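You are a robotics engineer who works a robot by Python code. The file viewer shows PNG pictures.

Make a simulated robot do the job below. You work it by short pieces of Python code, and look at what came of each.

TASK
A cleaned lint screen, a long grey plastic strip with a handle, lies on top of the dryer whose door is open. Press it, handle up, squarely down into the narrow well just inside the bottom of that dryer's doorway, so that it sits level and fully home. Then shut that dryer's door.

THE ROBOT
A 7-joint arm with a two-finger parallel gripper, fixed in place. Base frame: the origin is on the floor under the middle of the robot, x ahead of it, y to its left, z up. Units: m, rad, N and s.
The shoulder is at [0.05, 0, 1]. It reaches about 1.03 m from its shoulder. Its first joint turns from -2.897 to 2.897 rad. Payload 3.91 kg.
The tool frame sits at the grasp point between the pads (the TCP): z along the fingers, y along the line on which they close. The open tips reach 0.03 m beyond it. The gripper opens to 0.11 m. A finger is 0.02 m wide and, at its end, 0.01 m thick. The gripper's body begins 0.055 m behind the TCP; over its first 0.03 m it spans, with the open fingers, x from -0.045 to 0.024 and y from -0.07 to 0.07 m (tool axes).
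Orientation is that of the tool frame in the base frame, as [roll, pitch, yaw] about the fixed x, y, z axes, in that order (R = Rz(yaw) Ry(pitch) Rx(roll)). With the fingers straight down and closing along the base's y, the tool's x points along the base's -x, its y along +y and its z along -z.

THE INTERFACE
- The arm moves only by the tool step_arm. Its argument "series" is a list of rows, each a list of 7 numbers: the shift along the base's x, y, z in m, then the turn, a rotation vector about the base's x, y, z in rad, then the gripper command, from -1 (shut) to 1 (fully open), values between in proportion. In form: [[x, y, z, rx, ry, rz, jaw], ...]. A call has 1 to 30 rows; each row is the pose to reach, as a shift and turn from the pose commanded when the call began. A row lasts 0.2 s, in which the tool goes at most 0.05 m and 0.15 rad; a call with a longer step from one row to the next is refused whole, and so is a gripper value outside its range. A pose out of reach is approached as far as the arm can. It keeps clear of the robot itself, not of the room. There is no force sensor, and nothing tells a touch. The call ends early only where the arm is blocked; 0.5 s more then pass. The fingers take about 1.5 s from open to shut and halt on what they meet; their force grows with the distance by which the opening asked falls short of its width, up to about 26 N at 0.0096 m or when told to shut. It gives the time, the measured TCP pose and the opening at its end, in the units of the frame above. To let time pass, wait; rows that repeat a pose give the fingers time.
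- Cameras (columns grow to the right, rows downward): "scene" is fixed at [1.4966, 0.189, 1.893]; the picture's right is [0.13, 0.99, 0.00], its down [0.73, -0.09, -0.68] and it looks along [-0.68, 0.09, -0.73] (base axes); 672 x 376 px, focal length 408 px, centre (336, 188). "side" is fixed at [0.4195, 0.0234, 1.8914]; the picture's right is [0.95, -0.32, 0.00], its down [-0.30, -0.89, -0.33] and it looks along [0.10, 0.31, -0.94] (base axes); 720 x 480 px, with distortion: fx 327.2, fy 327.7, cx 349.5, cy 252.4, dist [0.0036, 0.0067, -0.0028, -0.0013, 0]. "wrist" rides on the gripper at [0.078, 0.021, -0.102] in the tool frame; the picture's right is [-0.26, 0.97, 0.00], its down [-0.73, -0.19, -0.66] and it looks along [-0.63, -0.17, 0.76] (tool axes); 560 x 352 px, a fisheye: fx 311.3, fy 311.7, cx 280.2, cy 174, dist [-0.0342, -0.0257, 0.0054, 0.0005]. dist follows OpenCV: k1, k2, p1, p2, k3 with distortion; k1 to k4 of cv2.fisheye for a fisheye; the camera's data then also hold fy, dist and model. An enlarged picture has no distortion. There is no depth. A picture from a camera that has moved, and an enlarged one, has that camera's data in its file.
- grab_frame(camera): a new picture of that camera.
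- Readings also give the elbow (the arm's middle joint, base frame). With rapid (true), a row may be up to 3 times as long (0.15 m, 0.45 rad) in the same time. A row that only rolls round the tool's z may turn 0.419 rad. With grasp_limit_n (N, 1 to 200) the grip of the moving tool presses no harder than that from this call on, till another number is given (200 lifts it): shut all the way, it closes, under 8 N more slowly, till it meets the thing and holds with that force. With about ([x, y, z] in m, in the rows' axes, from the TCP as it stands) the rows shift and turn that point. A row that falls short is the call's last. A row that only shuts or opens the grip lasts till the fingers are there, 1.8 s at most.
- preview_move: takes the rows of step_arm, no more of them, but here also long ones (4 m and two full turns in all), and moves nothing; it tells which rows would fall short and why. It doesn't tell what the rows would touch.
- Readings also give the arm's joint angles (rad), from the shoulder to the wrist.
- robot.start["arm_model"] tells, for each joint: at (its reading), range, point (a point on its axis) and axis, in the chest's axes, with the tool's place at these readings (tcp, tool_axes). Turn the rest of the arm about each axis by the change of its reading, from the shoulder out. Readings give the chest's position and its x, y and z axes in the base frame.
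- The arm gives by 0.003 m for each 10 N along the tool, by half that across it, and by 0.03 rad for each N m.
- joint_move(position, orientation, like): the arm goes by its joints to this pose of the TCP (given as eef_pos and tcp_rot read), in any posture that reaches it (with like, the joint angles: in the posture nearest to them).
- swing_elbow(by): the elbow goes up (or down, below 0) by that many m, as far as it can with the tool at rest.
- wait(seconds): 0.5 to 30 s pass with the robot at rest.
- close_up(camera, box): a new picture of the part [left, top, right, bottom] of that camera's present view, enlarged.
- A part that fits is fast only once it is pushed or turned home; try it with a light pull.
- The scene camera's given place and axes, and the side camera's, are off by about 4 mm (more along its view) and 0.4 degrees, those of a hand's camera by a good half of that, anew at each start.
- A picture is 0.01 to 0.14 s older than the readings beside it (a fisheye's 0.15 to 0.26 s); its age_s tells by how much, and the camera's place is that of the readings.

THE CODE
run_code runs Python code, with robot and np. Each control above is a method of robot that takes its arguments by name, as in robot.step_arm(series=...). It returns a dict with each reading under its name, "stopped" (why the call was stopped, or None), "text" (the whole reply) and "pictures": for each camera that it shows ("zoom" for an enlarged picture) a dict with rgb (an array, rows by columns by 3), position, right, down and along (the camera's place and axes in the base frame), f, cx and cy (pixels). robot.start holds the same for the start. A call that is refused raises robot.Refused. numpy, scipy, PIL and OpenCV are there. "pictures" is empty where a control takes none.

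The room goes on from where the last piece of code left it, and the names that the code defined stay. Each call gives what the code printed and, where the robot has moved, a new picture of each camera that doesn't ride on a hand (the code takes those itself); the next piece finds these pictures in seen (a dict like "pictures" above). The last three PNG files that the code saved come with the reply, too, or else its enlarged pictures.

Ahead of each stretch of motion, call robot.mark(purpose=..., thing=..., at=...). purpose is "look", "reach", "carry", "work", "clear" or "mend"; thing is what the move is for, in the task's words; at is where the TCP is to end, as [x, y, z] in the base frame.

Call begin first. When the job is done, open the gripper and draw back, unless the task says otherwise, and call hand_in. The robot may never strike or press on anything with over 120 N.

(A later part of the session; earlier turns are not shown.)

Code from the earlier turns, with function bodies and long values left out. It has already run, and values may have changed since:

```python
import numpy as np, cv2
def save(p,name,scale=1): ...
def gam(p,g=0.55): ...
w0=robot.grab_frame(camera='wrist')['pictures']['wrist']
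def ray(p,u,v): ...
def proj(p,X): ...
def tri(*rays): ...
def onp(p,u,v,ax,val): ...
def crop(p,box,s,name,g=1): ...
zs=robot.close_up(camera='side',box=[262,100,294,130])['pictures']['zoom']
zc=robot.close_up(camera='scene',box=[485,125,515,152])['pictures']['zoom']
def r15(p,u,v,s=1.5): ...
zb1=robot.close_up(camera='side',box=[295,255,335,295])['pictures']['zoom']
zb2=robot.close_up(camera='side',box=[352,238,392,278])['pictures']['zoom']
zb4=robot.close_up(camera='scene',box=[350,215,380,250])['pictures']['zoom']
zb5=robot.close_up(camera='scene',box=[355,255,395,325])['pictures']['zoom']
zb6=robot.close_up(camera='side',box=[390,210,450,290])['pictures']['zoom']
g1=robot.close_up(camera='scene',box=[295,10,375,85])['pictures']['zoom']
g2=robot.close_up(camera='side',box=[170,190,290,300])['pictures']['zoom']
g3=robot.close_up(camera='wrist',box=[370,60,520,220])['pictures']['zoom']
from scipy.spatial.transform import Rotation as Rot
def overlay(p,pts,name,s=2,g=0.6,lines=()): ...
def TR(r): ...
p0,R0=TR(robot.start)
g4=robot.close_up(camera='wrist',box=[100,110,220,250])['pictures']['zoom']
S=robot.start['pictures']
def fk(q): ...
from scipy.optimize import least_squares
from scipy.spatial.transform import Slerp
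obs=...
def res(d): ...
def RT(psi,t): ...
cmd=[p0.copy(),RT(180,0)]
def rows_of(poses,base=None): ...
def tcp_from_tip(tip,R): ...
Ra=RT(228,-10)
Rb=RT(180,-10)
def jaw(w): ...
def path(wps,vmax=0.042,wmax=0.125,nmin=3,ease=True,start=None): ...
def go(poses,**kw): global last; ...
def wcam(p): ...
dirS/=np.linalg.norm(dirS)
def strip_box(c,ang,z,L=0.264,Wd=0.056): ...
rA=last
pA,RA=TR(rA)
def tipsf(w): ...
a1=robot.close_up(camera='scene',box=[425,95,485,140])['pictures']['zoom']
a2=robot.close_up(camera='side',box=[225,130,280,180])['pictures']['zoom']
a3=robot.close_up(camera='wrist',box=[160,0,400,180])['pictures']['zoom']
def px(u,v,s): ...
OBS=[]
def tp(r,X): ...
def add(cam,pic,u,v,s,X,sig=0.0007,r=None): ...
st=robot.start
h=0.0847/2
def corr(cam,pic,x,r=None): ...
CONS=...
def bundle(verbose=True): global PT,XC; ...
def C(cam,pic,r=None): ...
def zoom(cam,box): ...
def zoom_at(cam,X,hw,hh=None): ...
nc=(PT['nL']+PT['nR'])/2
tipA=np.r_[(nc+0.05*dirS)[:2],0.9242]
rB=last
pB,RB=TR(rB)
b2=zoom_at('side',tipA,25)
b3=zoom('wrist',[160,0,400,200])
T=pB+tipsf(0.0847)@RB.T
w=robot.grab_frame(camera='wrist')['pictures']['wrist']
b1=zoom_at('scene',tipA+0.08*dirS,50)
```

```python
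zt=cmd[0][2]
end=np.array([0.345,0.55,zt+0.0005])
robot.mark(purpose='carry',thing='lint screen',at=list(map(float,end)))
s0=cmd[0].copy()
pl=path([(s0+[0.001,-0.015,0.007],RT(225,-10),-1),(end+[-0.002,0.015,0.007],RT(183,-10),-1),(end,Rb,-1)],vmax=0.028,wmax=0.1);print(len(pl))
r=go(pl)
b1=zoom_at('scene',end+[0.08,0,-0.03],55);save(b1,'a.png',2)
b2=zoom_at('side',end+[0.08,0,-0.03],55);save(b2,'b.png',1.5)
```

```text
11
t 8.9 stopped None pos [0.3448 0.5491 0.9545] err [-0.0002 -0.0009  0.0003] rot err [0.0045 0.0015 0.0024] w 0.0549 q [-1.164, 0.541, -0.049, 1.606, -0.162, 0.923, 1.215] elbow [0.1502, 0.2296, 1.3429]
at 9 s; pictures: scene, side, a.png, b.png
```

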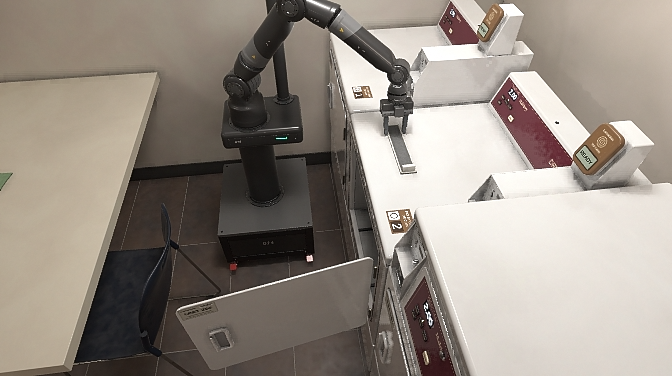

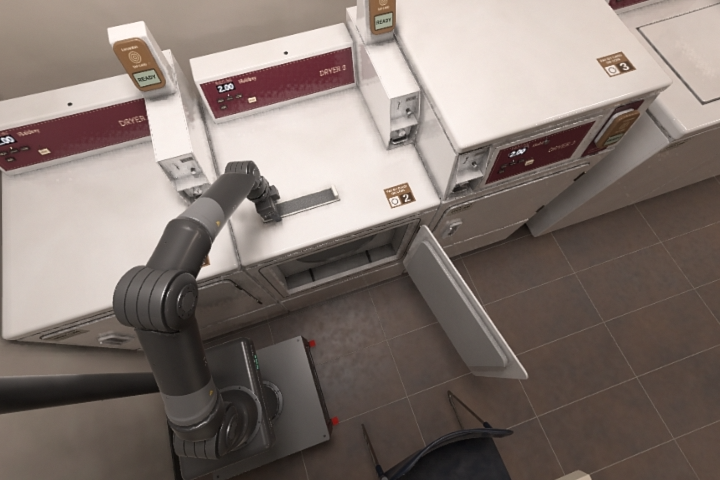

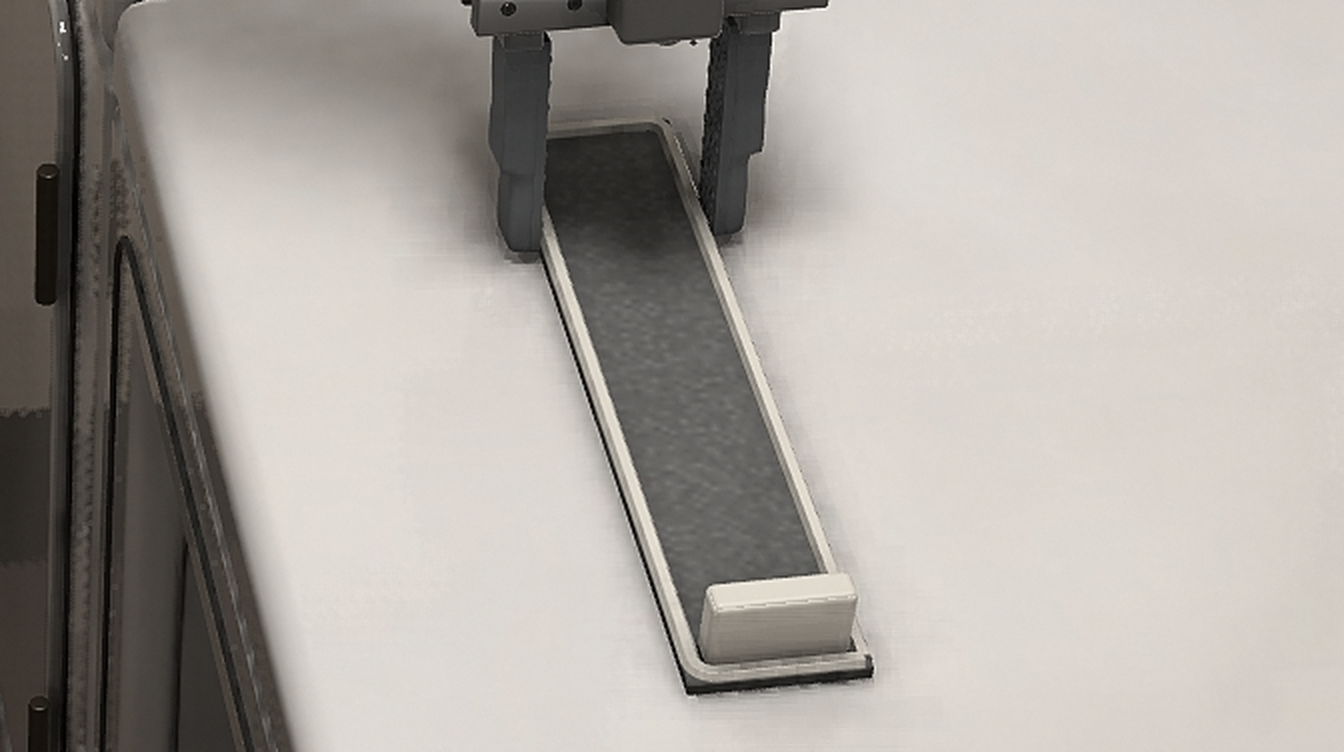

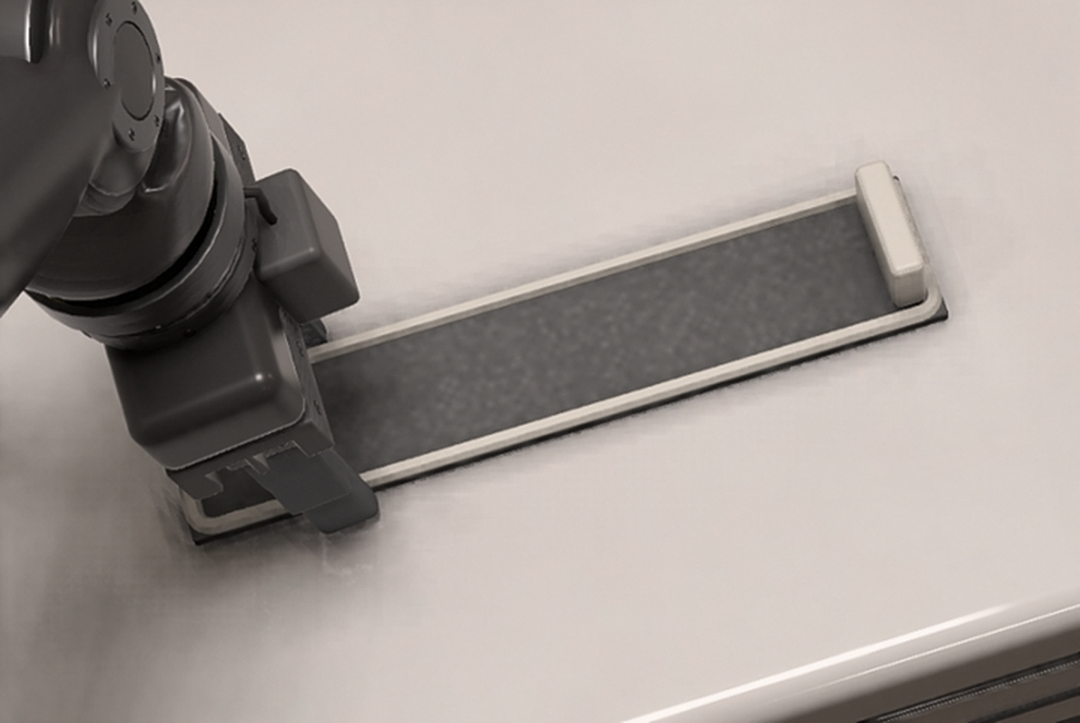

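```python
rC=last
c1,c2=b1,b2
def T2(a,b): return tri(ray(C('scene',a[0]),*px(*a[1:])),ray(C('side',b[0]),*px(*b[1:])))
for n,a,b in [('end front top',(686,688),(948,313)),('end back top',(873,667),(899,178)),('h -x front',(705,586),(893,278)),('h +x front',(714,607),(924,270)),('h -x back',(846,571),(854,166)),('h +x back',(857,594),(885,159))]:
    print(n,T2((c1,*a,2),(c2,*b,1.5)))
for n,p,uv,s,cam in [('near front',c2,(194,537),1.5,'side'),('near back',c1,(668,118),2,'scene'),('end front',c2,(948,313),1.5,'side'),('end back',c1,(873,667),2,'scene'),('end front',c1,(686,688),2,'scene')]:
    print(n,onp(C(cam,p),*px(*uv,s),2,0.924))
hh1=zoom_at('scene',[0.55,0.55,0.935],15);hh2=zoom_at('side',[0.55,0.55,0.935],15,12)
save(hh1,'a.png',2);save(hh2,'b.png',1.5)
```

```text
end front top (array([0.5599, 0.5228, 0.9244]), [0.0005, 0.0005])
end back top (array([0.56  , 0.5778, 0.9254]), [0.0005, 0.0005])
h -x front (array([0.5432, 0.5291, 0.9486]), [0.0002, 0.0002])
h +x front (array([0.5536, 0.5286, 0.9497]), [0.0007, 0.0007])
h -x back (array([0.5437, 0.5714, 0.9503]), [0.0005, 0.0005])
h +x back (array([0.5542, 0.5713, 0.9505]), [0.0002, 0.0002])
near front [0.3001 0.5246 0.924 ]
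near back [0.2981 0.5784 0.924 ]
end front [0.5599 0.5236 0.924 ]
end back [0.5584 0.579  0.924 ]
end front [0.5599 0.5225 0.924 ]
at 9 s; pictures: a.png, b.png
```

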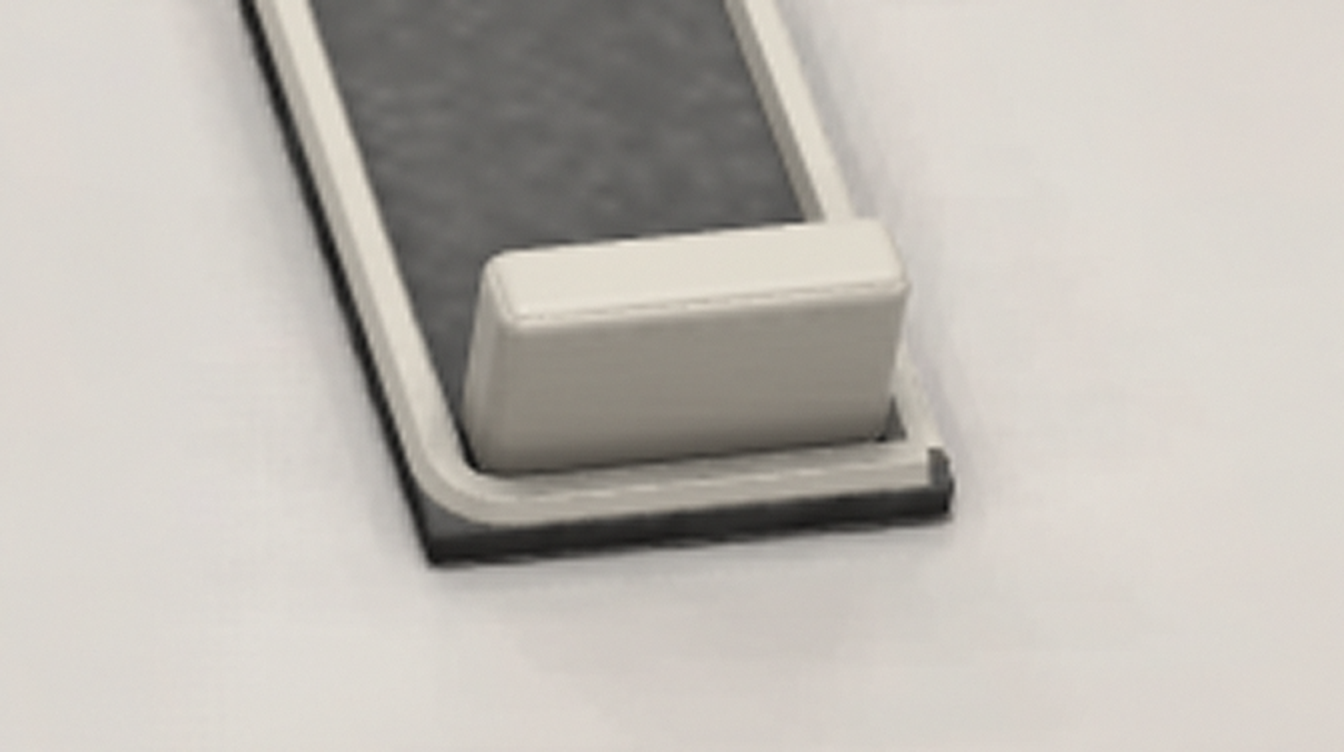

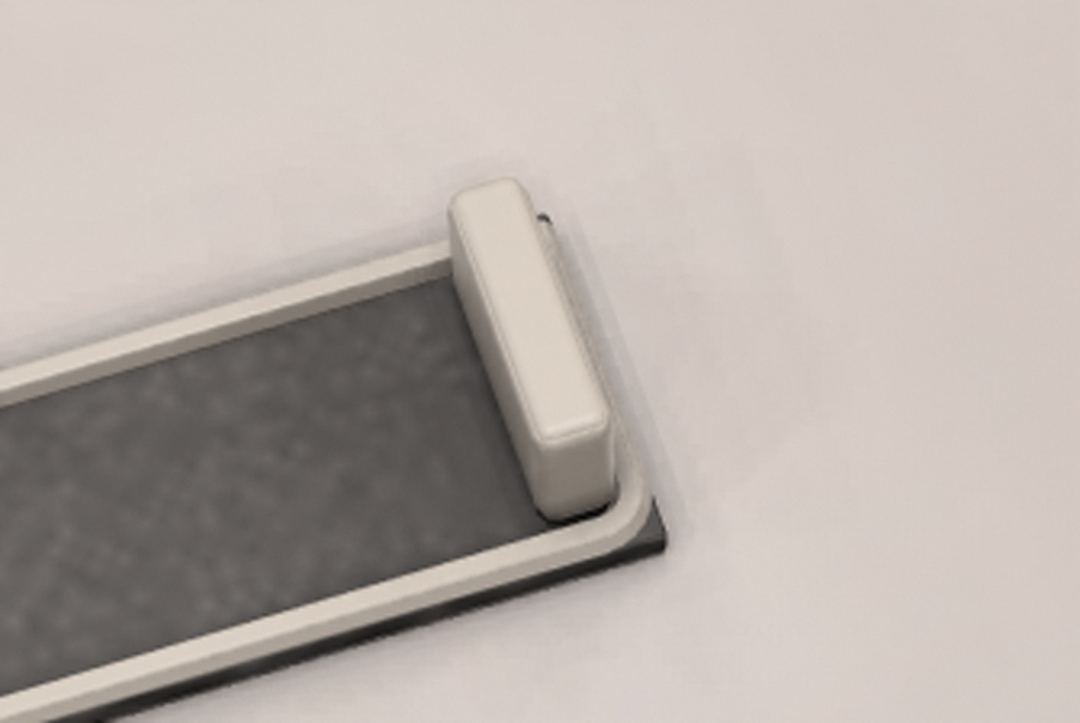

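```python
s0=cmd[0].copy()
robot.mark(purpose='clear',thing='lint screen',at=list(map(float,s0+[0,0,0.03])))
r=go([(s0,Rb,jaw(0.072))])
tipH=np.array([0.5486,0.555,0.9368])
Rc=RT(90,40)
pre=tcp_from_tip(tipH+[0,-0.012,0.032],Rc)
robot.mark(purpose='reach',thing='lint screen handle',at=list(map(float,tcp_from_tip(tipH,Rc))))
Rm=Slerp([0,1],Rot.from_matrix([Rb,Rc]))
pl=path([(s0+[0.005,0,0.03],Rm(0.02).as_matrix(),jaw(0.072)),(np.array([0.47,0.53,1.02]),Rm(0.6).as_matrix(),jaw(0.045)),(pre,Rc,jaw(0.04))],wmax=0.135);print(len(pl))
print(min((p+R@np.array([sx*.01,sy*.045,.03]))[2] for p,R,j in pl[4:] for sx in(-1,1) for sy in(-1,1)))
r=go(pl);print(r['text'])
rD=last;pD,RD=TR(rD)
d1=zoom_at('scene',pD+[0,-0.03,0.04],75,50);d2=zoom_at('side',tipH,40,30);d3=robot.grab_frame(camera='wrist')['pictures']['wrist']
hb=[[0.543,0.529,0.95],[0.554,0.529,0.95],[0.554,0.5715,0.95],[0.543,0.5715,0.95],[0.543,0.529,0.95]]
sb=strip_box([0.4295,0.551],np.radians(-0.2),0.9245,0.261,0.055)
T=pD+tipsf(rD['gripper_width'])@RD.T
overlay(C('scene',d1),np.r_[T,[pD+RD@[0.078,0.021,-0.102]]],'a.png',2,0.7,[hb,sb]);overlay(C('side',d2),T,'b.png',1.5,0.7,[hb,sb]);overlay(C('wrist',d3),T,'c.png',2,0.8,[hb,sb])
```

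```text
t 9.7 stopped None pos [0.3448 0.5493 0.9543] err [-0.0002 -0.0007  0.0001] rot err [0.0035 0.0015 0.0022] w 0.0722 q [-1.164, 0.541, -0.049, 1.604, -0.162, 0.923, 1.215] elbow [0.1502, 0.2296, 1.3429]
16
0.9623721239031345
t 13.3 stopped None pos [0.5481 0.5232 0.9921] err [-0.0005 -0.0005  0.0003] rot err [-0.0011 -0.0012 -0.0048] w 0.0403 q [-0.686, 0.602, -0.028, 1.515, 0.862, 0.745, 1.67] elbow [0.2609, 0.173, 1.3223]
clock: 13.3
eef_pos: [0.5481, 0.5232, 0.9921]
tcp_rot: [3.14, -0.697, 1.567]
gripper_width: 0.0403
joint angles: [-0.686, 0.602, -0.028, 1.515, 0.862, 0.745, 1.67]
elbow: [0.2609, 0.173, 1.3223]
joints allow a turn about the tool's z of: [1.396, -5.934]
chest position: [-0.0002, 0.0002, 1.0001]
chest axes: [[1.0, 0.0, 0.0], [0.0, 1.0, -0.0001], [0.0, 0.0001, 1.0]]
at 13 s; pictures: scene, side, a.png, b.png, c.png
```

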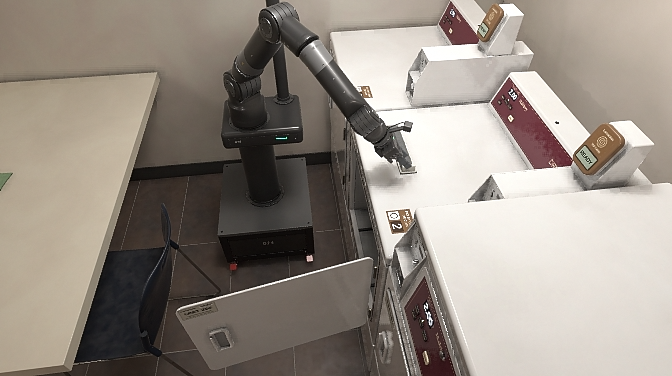

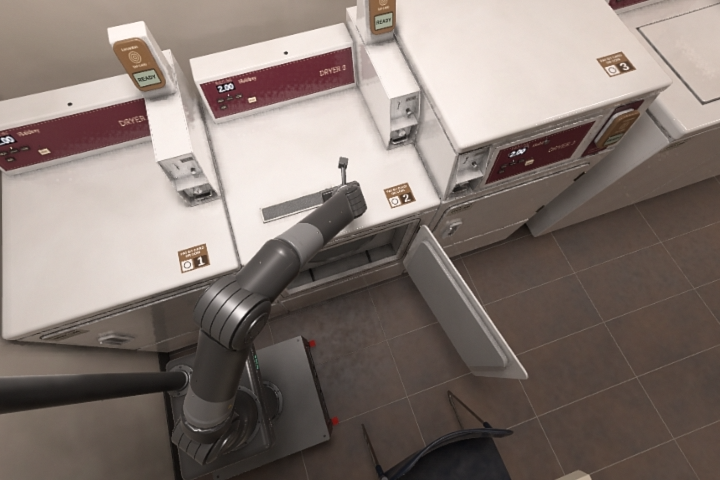

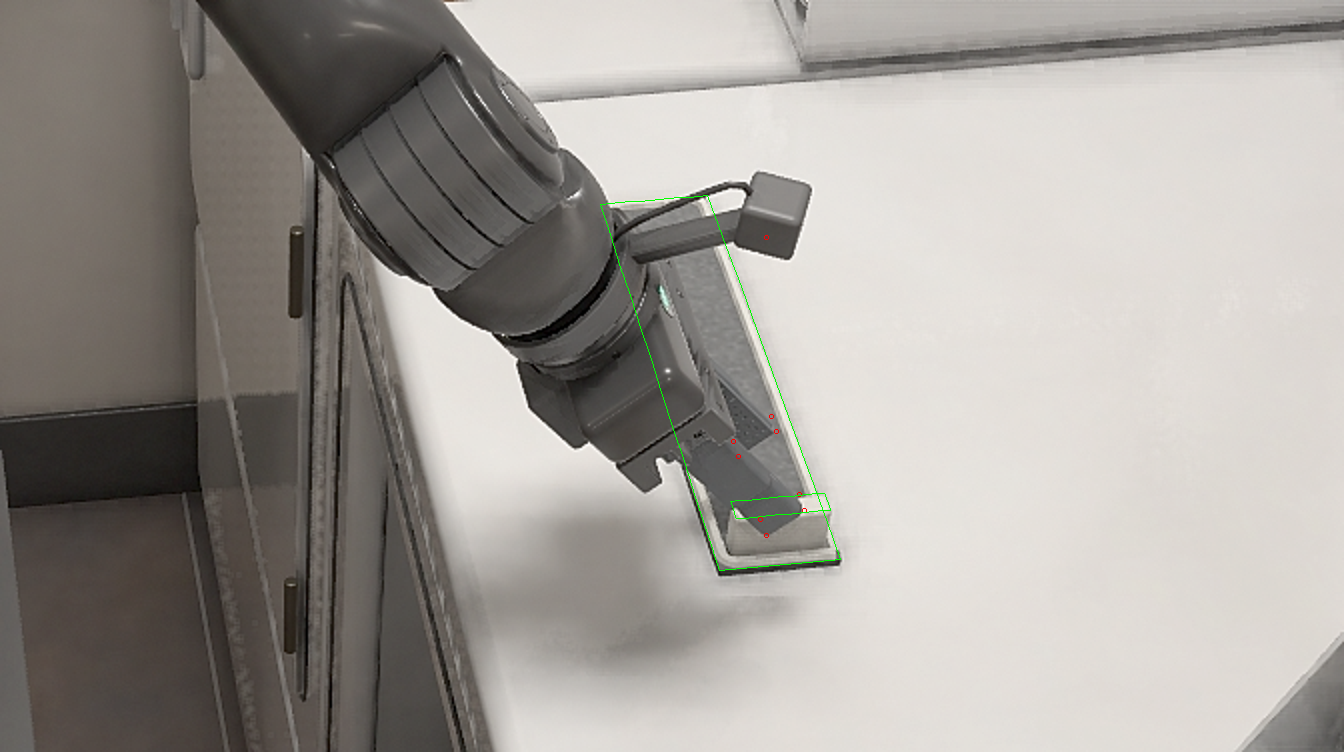

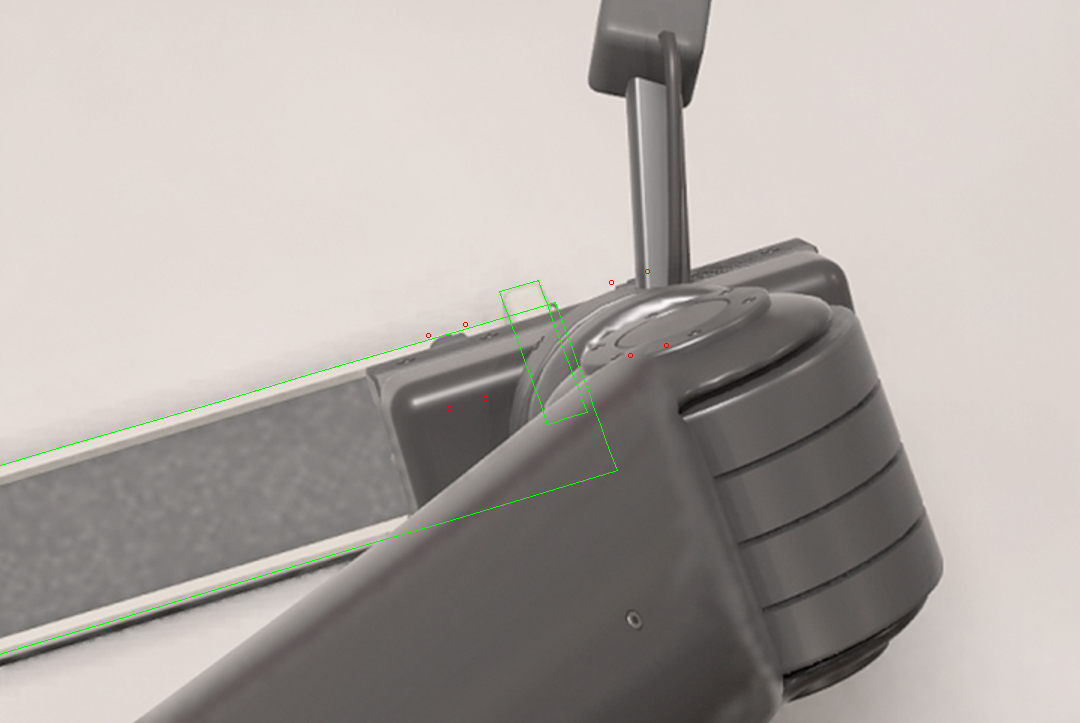

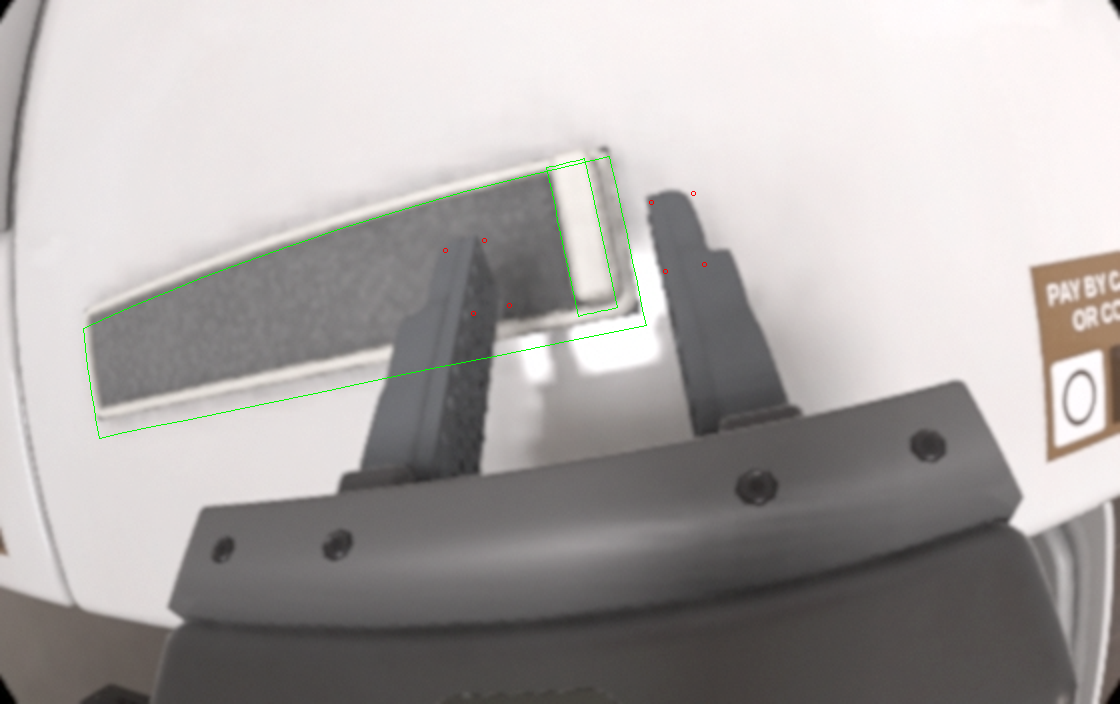

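```python
L=[]
for g,r in ((w0,st),(a3,rA),(b3,rB),(d3,rD)):
    p,R=TR(r);L.append(np.r_[R.T@(g['position']-p),R.T@g['right'],R.T@g['along']]);print(L[-1])
L=np.mean(L,0);WP=L[:3];WR=L[3:6]/np.linalg.norm(L[3:6]);WA=L[6:]-WR*(L[6:]@WR);WA/=np.linalg.norm(WA);WD=np.cross(WA,WR);print(WP,WR,WD,WA)
e1=zoom('wrist',[230,50,370,190]);e2=zoom('wrist',[20,120,140,240]);e3=zoom_at('scene',pD+[0,0.02,-0.02],22)
save(gam(e1,0.8),'a.png',2);save(gam(e2,.8),'b.png',2);save(gam(e3,.7),'c.png',2)
```

```text
[ 0.0775  0.0224 -0.1022 -0.2582  0.966   0.0009 -0.6325 -0.1698  0.7558]
[ 0.0767  0.0219 -0.1031 -0.2567  0.9665  0.0013 -0.6348 -0.1696  0.7539]
[ 0.0768  0.0224 -0.1012 -0.256   0.9668  0.003  -0.633  -0.17    0.7553]
[ 0.0778  0.0203 -0.0999 -0.2572  0.9664 -0.0018 -0.6352 -0.1676  0.7539]
[ 0.0772  0.0217 -0.1016] [-0.257   0.9664  0.0008] [-0.7295 -0.1934 -0.6561] [-0.6339 -0.1692  0.7547]
at 13 s; pictures: a.png, b.png, c.png
```

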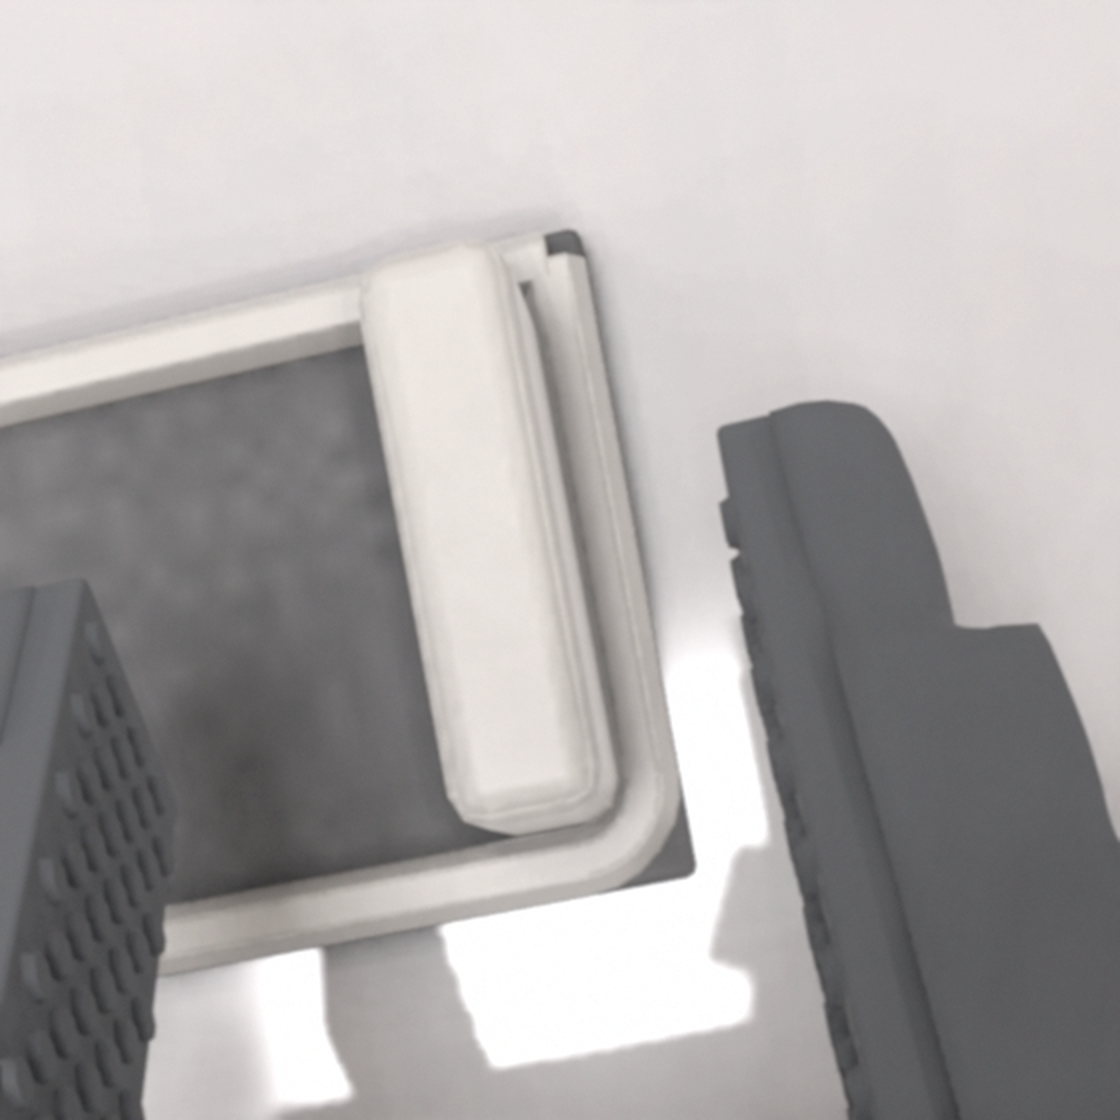

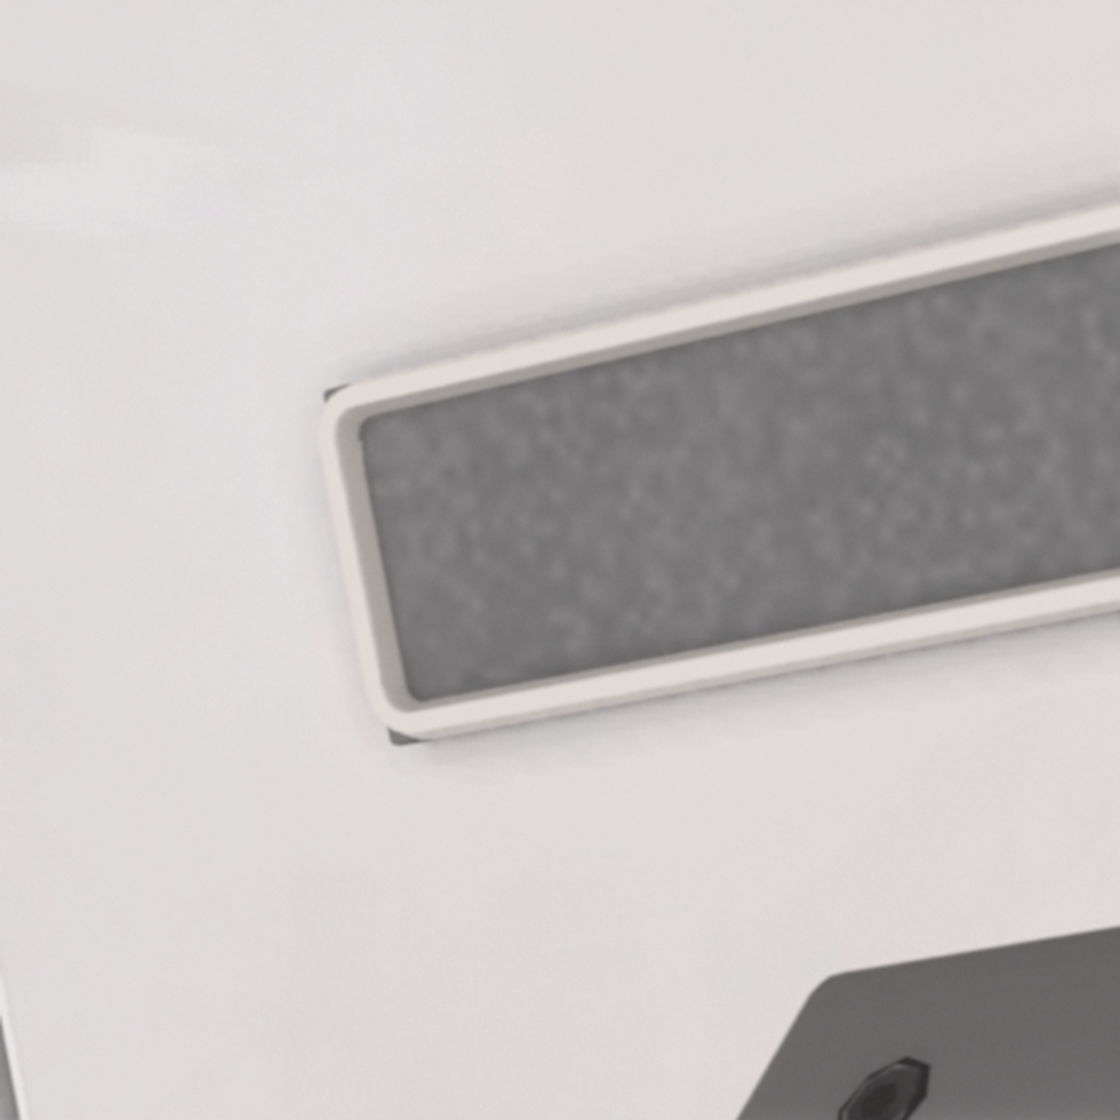

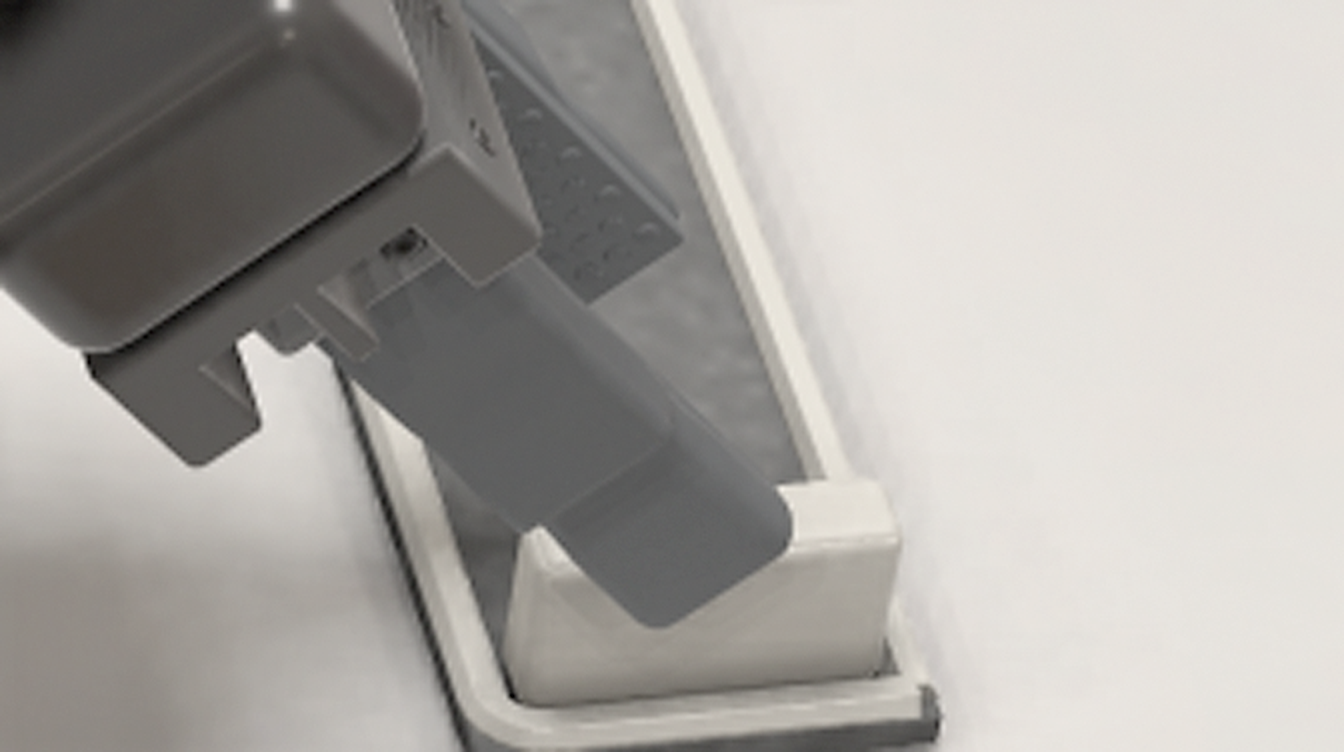

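```python
STOP={'s':st,'A':rA,'B':rB,'D':rD}
O2=[]
def ad(cam,pic,u,v,s,X,sig=0.0007,stop=None): O2.append((cam,pic,px(u,v,s),X,sig,stop))
# X: name, or tuple in the tool frame of that stop
for g,uv,X in obs: ad('wrist',g,*uv,2,X,0.0006,'s')
h=0.0847/2
for uv,X in (((235,773),(.01,-h,.03)),((294,887),(-.01,-h,.03)),((917,612),(.01,h,.03)),((927,757),(-.01,h,.03))): ad('wrist',a3,*uv,2,X,0.0006,'A')
ad('scene',a1,662,269,2,(0.01,h,.03),0.0008,'A');ad('scene',a1,741,285,2,(-0.01,h,.03),0.0008,'A');ad('side',a2,283,321,1.5,(0.01,h,.03),0.0008,'A')
ad('side',a2,645,459,1.5,(0.01,-h-0.009,.03),0.0015,'A');ad('side',a2,682,385,1.5,(-0.01,-h-0.009,.03),0.0015,'A')
ad('scene',g1,489,689,2,(-0.01,-.055,.03),0.001,'s');ad('scene',g1,812,666,2,(-0.01,.055,.03),0.001,'s')
ad('side',g2,688,630,1.5,(-0.01,-.064,.03),0.0015,'s');ad('side',g2,636,648,1.5,(0.01,-.064,.03),0.0015,'s')
for o in OBS:
    if isinstance(o[3],str): O2.append((o[0],o[1],o[2],o[3],o[4],'A' if o[0]=='wrist' else None))
ad('wrist',b3,178,425,2,'nR',0.0004,'B');ad('wrist',b3,724,268,2,'nL',0.0004,'B')
h=0.0403/2
ad('wrist',e1,717,428,2,(.01,h,.03),.0006,'D');ad('wrist',e1,83,578,2,(.01,-h,.03),.0006,'D');ad('wrist',e1,180,810,2,(-.01,-h,.03),.0006,'D')
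ad('scene',e3,685,238,2,(.01,-h,.03),.0007,'D')
ad('wrist',e1,579,229,2,'eB',.0004,'D');ad('wrist',e1,696,873,2,'eF',.0004,'D');ad('wrist',e2,323,388,2,'mB',.0004,'D');ad('wrist',e2,391,746,2,'mF',.0004,'D')
ad('scene',e3,941,716,2,'eB',.0006);ad('scene',hh1,427,538,2,'eF',.0006);ad('side',hh2,666,537,1.5,'eF',.0006);ad('side',hh2,549,213,1.5,'eB',.0006)
ad('side',d2,555,303,1.5,'eB',.0007);ad('scene',c1,668,118,2,'mB',.001);ad('side',c2,194,537,1.5,'mF',.001)
CON2=[lambda P:(P['hingeT'][:2]-P['hingeL'][:2])/0.001,lambda P:[(P['b1FR'][2]-P['b2FR'][2])/0.001]+[(P[k][2]-P['nR'][2])/0.0005 for k in('nL','eB','eF','mB','mF')]]
def cam2(cam,pic,x,pose=None):
    p=dict(pic);i={'scene':0,'side':6,'wrist':12}[cam];dt,dr=x[i:i+3],x[i+3:i+6];M=Rot.from_rotvec(dr).as_matrix()
    if cam=='wrist':
        t,R=pose;p['position']=t+R@(WP+dt);p['right']=R@M@WR;p['down']=R@M@WD;p['along']=R@M@WA
    else:
        p['position']=np.array(pic['position'])+dt
        for k in('right','down','along'): p[k]=M@np.array(pic[k])
    return p
POSE={};PT2={}
def bundle2(verbose=True,show=None):
    global XC,PT2,POSE
    names=sorted({o[3] for o in O2 if isinstance(o[3],str)});stops=list(STOP)
    base={k:TR(STOP[k]) for k in stops}
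    def ini(n):
        if n in PT2: return PT2[n]
        if n in INIT: return np.array(INIT[n])
        return tri(*[ray(cam2(o[0],o[1],XC,base.get(o[5])),*o[2]) for o in O2 if isinstance(o[3],str) and o[3]==n])[0]
    init=[ini(n) for n in names];ns=18+6*len(stops)
    pri=np.r_[[.004]*3,[.005]*3,[.004]*3,[.005]*3,[.0025]*3,[.003]*3,([.0008]*3+[.002]*3)*len(stops)]
    def unpack(x):
        P={n:x[ns+3*i:ns+3+3*i] for i,n in enumerate(names)}
        Q={k:(base[k][0]+x[18+6*i:21+6*i],Rot.from_rotvec(x[21+6*i:24+6*i]).as_matrix()@base[k][1]) for i,k in enumerate(stops)}
        return P,Q
    def f(x):
        P,Q=unpack(x);o=list(x[:ns]/pri)
        for cam,pic,uv,X,sig,k in O2:
            X=P[X] if isinstance(X,str) else Q[k][0]+Q[k][1]@np.array(X)
            p=cam2(cam,pic,x,Q.get(k));dist=np.linalg.norm(X-p['position'])
            o+=list((proj(p,X)[0]-uv)/p['f']*dist/sig)
        for c in CON2: o+=list(c(P))
        return np.array(o)
    s=least_squares(f,np.r_[XC,np.zeros(ns-18),np.ravel(init)],x_scale=0.001,loss='soft_l1',max_nfev=25)
    XC=s.x[:18];PT2,POSE=unpack(s.x)
    Cv=np.sqrt(np.diag(np.linalg.inv(s.jac.T@s.jac)))
    print(XC.reshape(3,6));print(s.x[18:ns].reshape(-1,6));print('res',np.round(s.fun[ns:],1))
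    for i,n in enumerate(names):
        if show is None or n in show: print(n,PT2[n],Cv[ns+3*i:ns+3+3*i])
INIT={}
bundle2()
def C(cam,pic,r=None):
    return cam2(cam,pic,XC,(POSE[r] if isinstance(r,str) else TR(r or last)))
```

```text
[[-0.0074  0.0018 -0.0032 -0.0027  0.0011 -0.0002]
 [-0.0004 -0.0004 -0.0007 -0.002  -0.0022 -0.0038]
 [ 0.0011 -0.0026  0.0024  0.0063  0.0001 -0.0038]]
[[ 0.     -0.0001 -0.0001 -0.     -0.     -0.0001]
 [ 0.0003  0.0013  0.0002  0.0001  0.0002 -0.0004]
 [-0.0002 -0.     -0.      0.      0.0001 -0.0001]
 [-0.0004 -0.0007 -0.0004 -0.0002  0.0003  0.0041]]
res [ 0.1 -0.5  0.   2.2  0.1 -1.1  0.4  0.5  0.5 -1.   1.2  0.4 -0.8 -0.
 -0.7 -0.  -1.9 -0.5 -0.4 -0.1  1.2  1.1 -1.   0.1 -1.  -0.1  0.9 -0.
 -1.  -0.2  0.3 -0.1 -0.2 -0.2  0.9  0.1 -0.6  0.  -0.4  0.1  0.5  0.2
  0.7  0.8  0.1 -0.2  0.1 -0.   0.2 -0.5 -0.1 -0.4 -0.2 -0.5 -0.4  0.4
  0.1  0.2  0.2 -0.1 -0.  -0.  -0.   0.  -0.2 -0.6 -0.5  0.4  0.  -0.
 -0.  -0.  -0.1 -0.2 -0.2  0.1  0.   0.1  0.1 -0.   0.   0.1 -0.1 -0.1
  0.1  0.1  0.3 -0.  -0.1 -0.1  0.2  0.  -1.2 -0.1  0.7 -0.8  0.6  0.3
 -1.1 -1.5 -0.6 -0.2 -0.   0.5 -0.3  0.3  0.3  0.1 -0.1  0.6  0.8  0.1
 -0.1 -0.   0.1  0.4  0.5 -0.3  3.8 -0.  -2.  -0.5  0.1  0.2 -0.   0.6
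  0.3  0.   1.4  0.4]
b1FL [0.381  0.4307 0.4035] [0.0018 0.0015 0.0033]
b1FR [0.3919 0.4295 0.406 ] [0.0018 0.0015 0.0031]
b2FR [0.6746 0.4301 0.406 ] [0.0017 0.0017 0.0031]
eB [0.5608 0.5792 0.9239] [0.0008 0.0008 0.0009]
eF [0.5604 0.5237 0.9238] [0.0008 0.0008 0.0009]
hA [0.4408 0.9338 0.9482] [0.0013 0.0017 0.0018]
hB [0.4716 0.9053 0.9485] [0.0012 0.0016 0.0017]
hC [0.4647 0.8983 0.947 ] [0.0012 0.0016 0.0017]
hD [0.4339 0.9274 0.9476] [0.0013 0.0017 0.0018]
hingeL [0.825  0.3962 0.5099] [0.0016 0.0015 0.0027]
hingeT [0.8251 0.3964 0.794 ] [0.0015 0.0013 0.0018]
mB [0.2995 0.5827 0.9245] [0.002  0.0015 0.0014]
mF [0.2985 0.5265 0.924 ] [0.0016 0.0013 0.0009]
nL [0.2651 0.7499 0.9241] [0.0006 0.0008 0.0009]
nR [0.3064 0.7131 0.9238] [0.0007 0.0007 0.0008]
nRb [0.3061 0.7128 0.9203] [0.0007 0.0008 0.001 ]
at 13 s; pictures: none, as the robot has not moved
```

```python
tipH=np.array([0.5496,0.557,0.9362]);Rg=RT(89.6,40)
pg=tcp_from_tip(tipH,Rg)
robot.mark(purpose='reach',thing='lint screen handle',at=list(map(float,pg)))
r=go(path([(pg,Rg,jaw(0.036))],vmax=0.016)+[(pg,Rg,-1.0)])
rE=last
f1=zoom_at('scene',tipH+[0,-0.005,0.005],22);f2=robot.grab_frame(camera='wrist')['pictures']['wrist'];f3=zoom_at('side',[0.43,0.55,0.93],50)
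f4=zoom('wrist',[230,50,370,210]);f5=zoom('wrist',[0,120,120,250])
save(gam(f1,.7),'a.png',2);save(f2,'b.png',2);save(f3,'c.png',1.5)
```

```text
t 15.5 stopped None pos [0.5494 0.5381 0.9591] err [-0.0001  0.0004 -0.0001] rot err [-0.0011 -0.0012  0.0022] w 0.0115 q [-0.689, 0.661, -0.007, 1.499, 0.883, 0.7, 1.642] elbow [0.2745, 0.187, 1.3039]
at 16 s; pictures: scene, side, a.png, b.png, c.png
```

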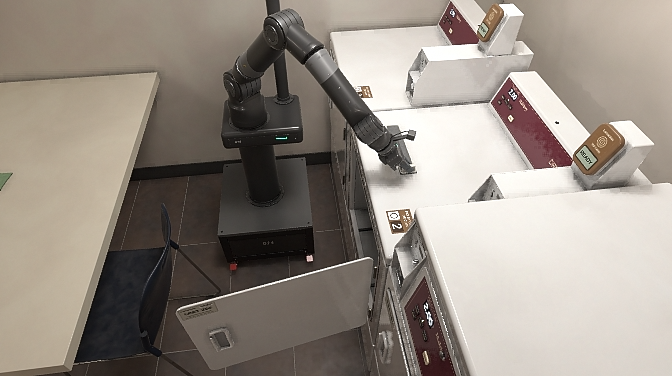

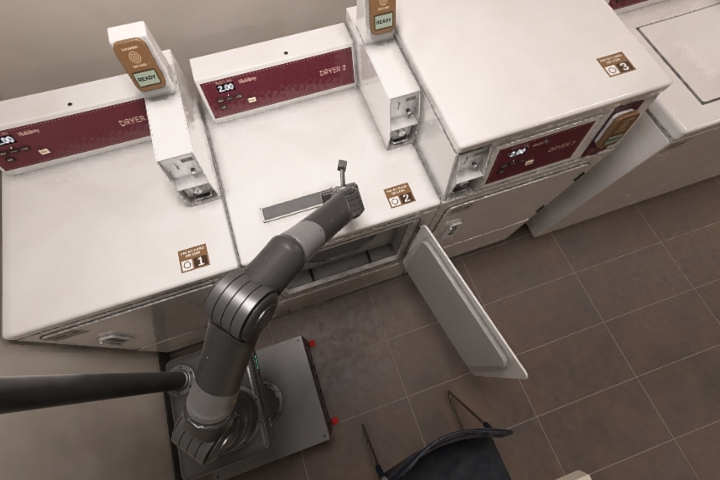

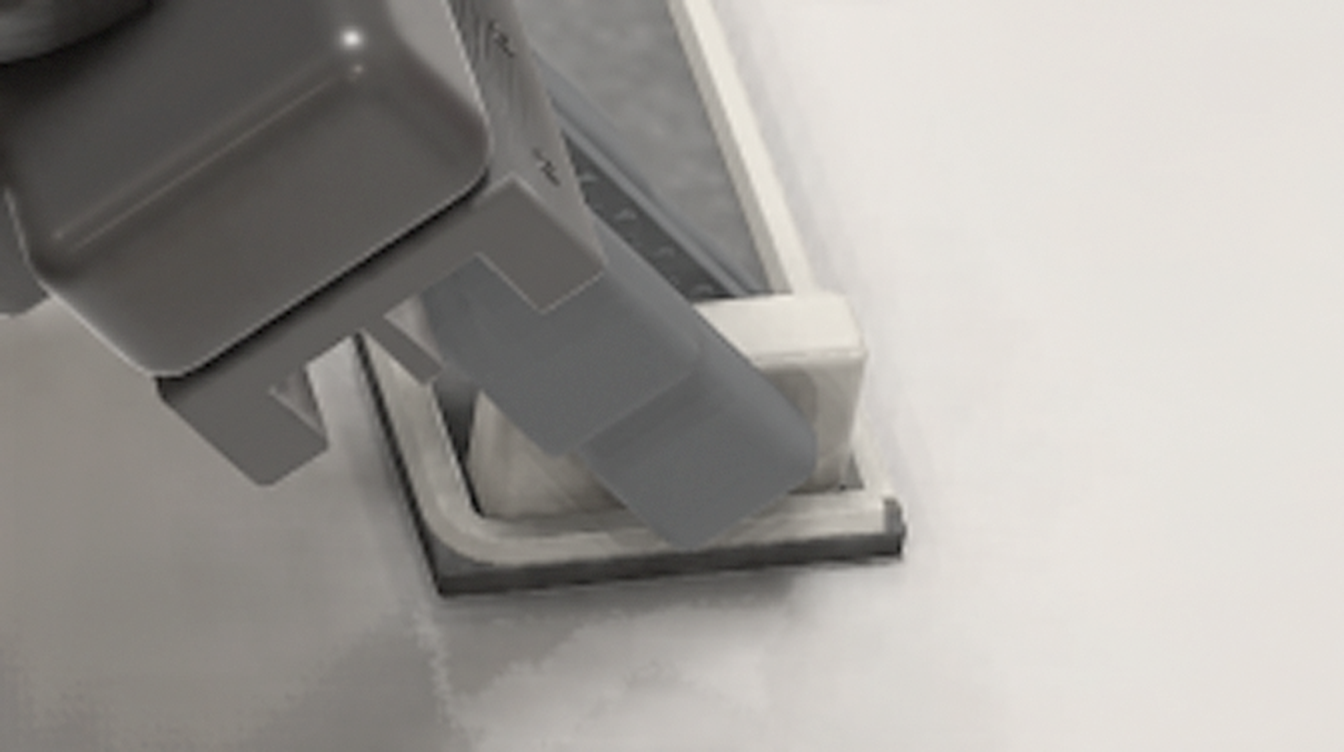

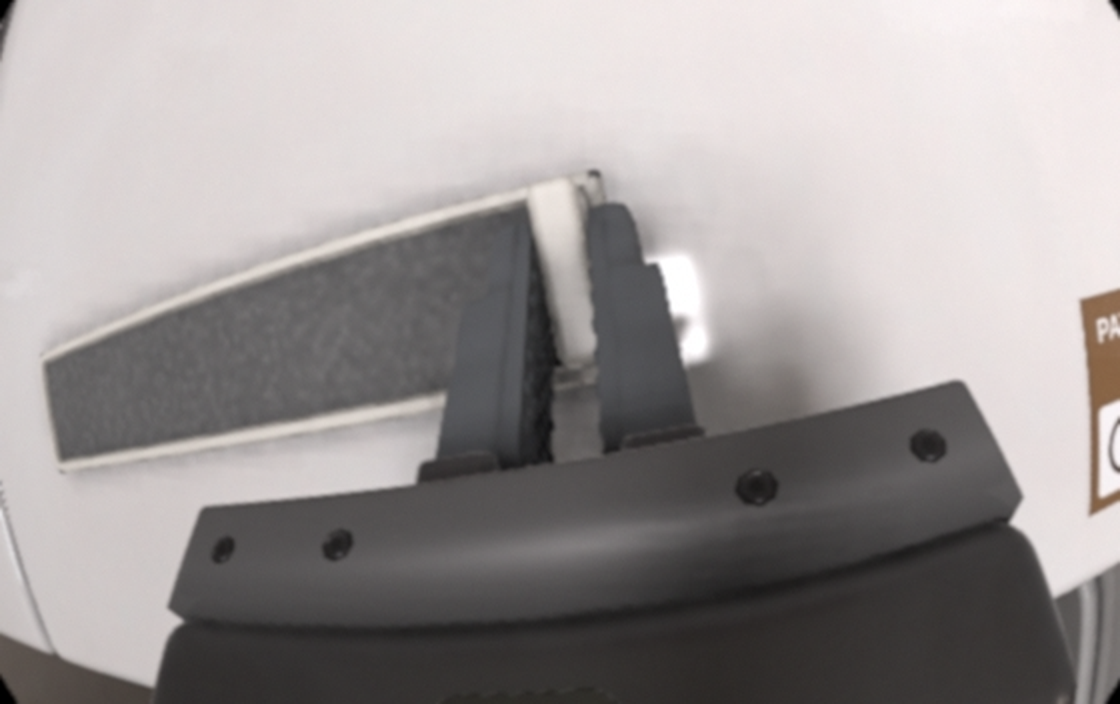

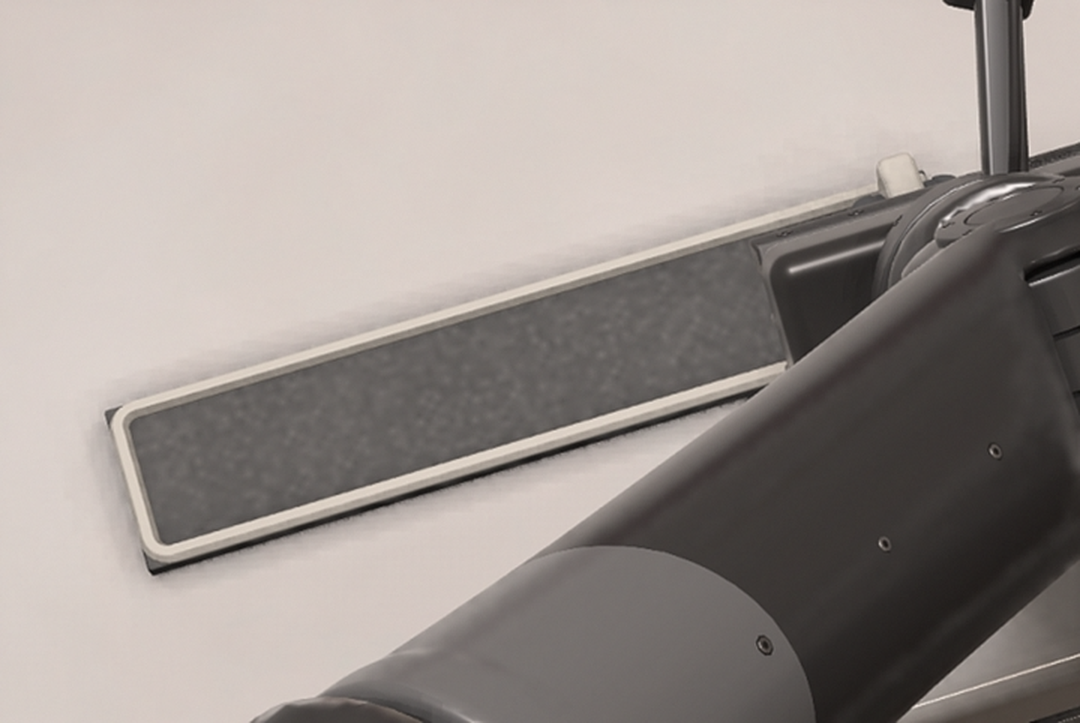

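```python
robot.mark(purpose='carry',thing='lint screen',at=[0.6475,0.4487,0.4377])
s0=cmd[0].copy()
r=go(path([(s0+[0,-0.004,0.025],Rg,-1),(s0+[0.008,-0.04,0.055],Rg,-1)],vmax=0.022))
rF=last
f2b=robot.grab_frame(camera='wrist')['pictures']['wrist'];f3b=zoom_at('side',[0.44,0.51,0.97],52);f1b=zoom_at('scene',[0.44,0.51,0.97],55)
f4b=zoom('wrist',[230,50,370,210]);f5b=zoom('wrist',[0,120,120,250])
save(np.concatenate([f2['rgb'],f2b['rgb']],0),'a.png',1.7);save(np.concatenate([f5['rgb'],f5b['rgb']],1),'b.png',1.3);save(f3b,'c.png',1.5)
```

```text
t 17.1 stopped None pos [0.5559 0.4985 1.0136] err [-0.0016  0.0008 -0.0006] rot err [-0.0031 -0.0012  0.0042] w 0.0114 q [-0.653, 0.56, -0.035, 1.527, 0.845, 0.792, 1.667] elbow [0.2576, 0.1565, 1.3325]
at 17 s; pictures: scene, side, a.png, b.png, c.png
```

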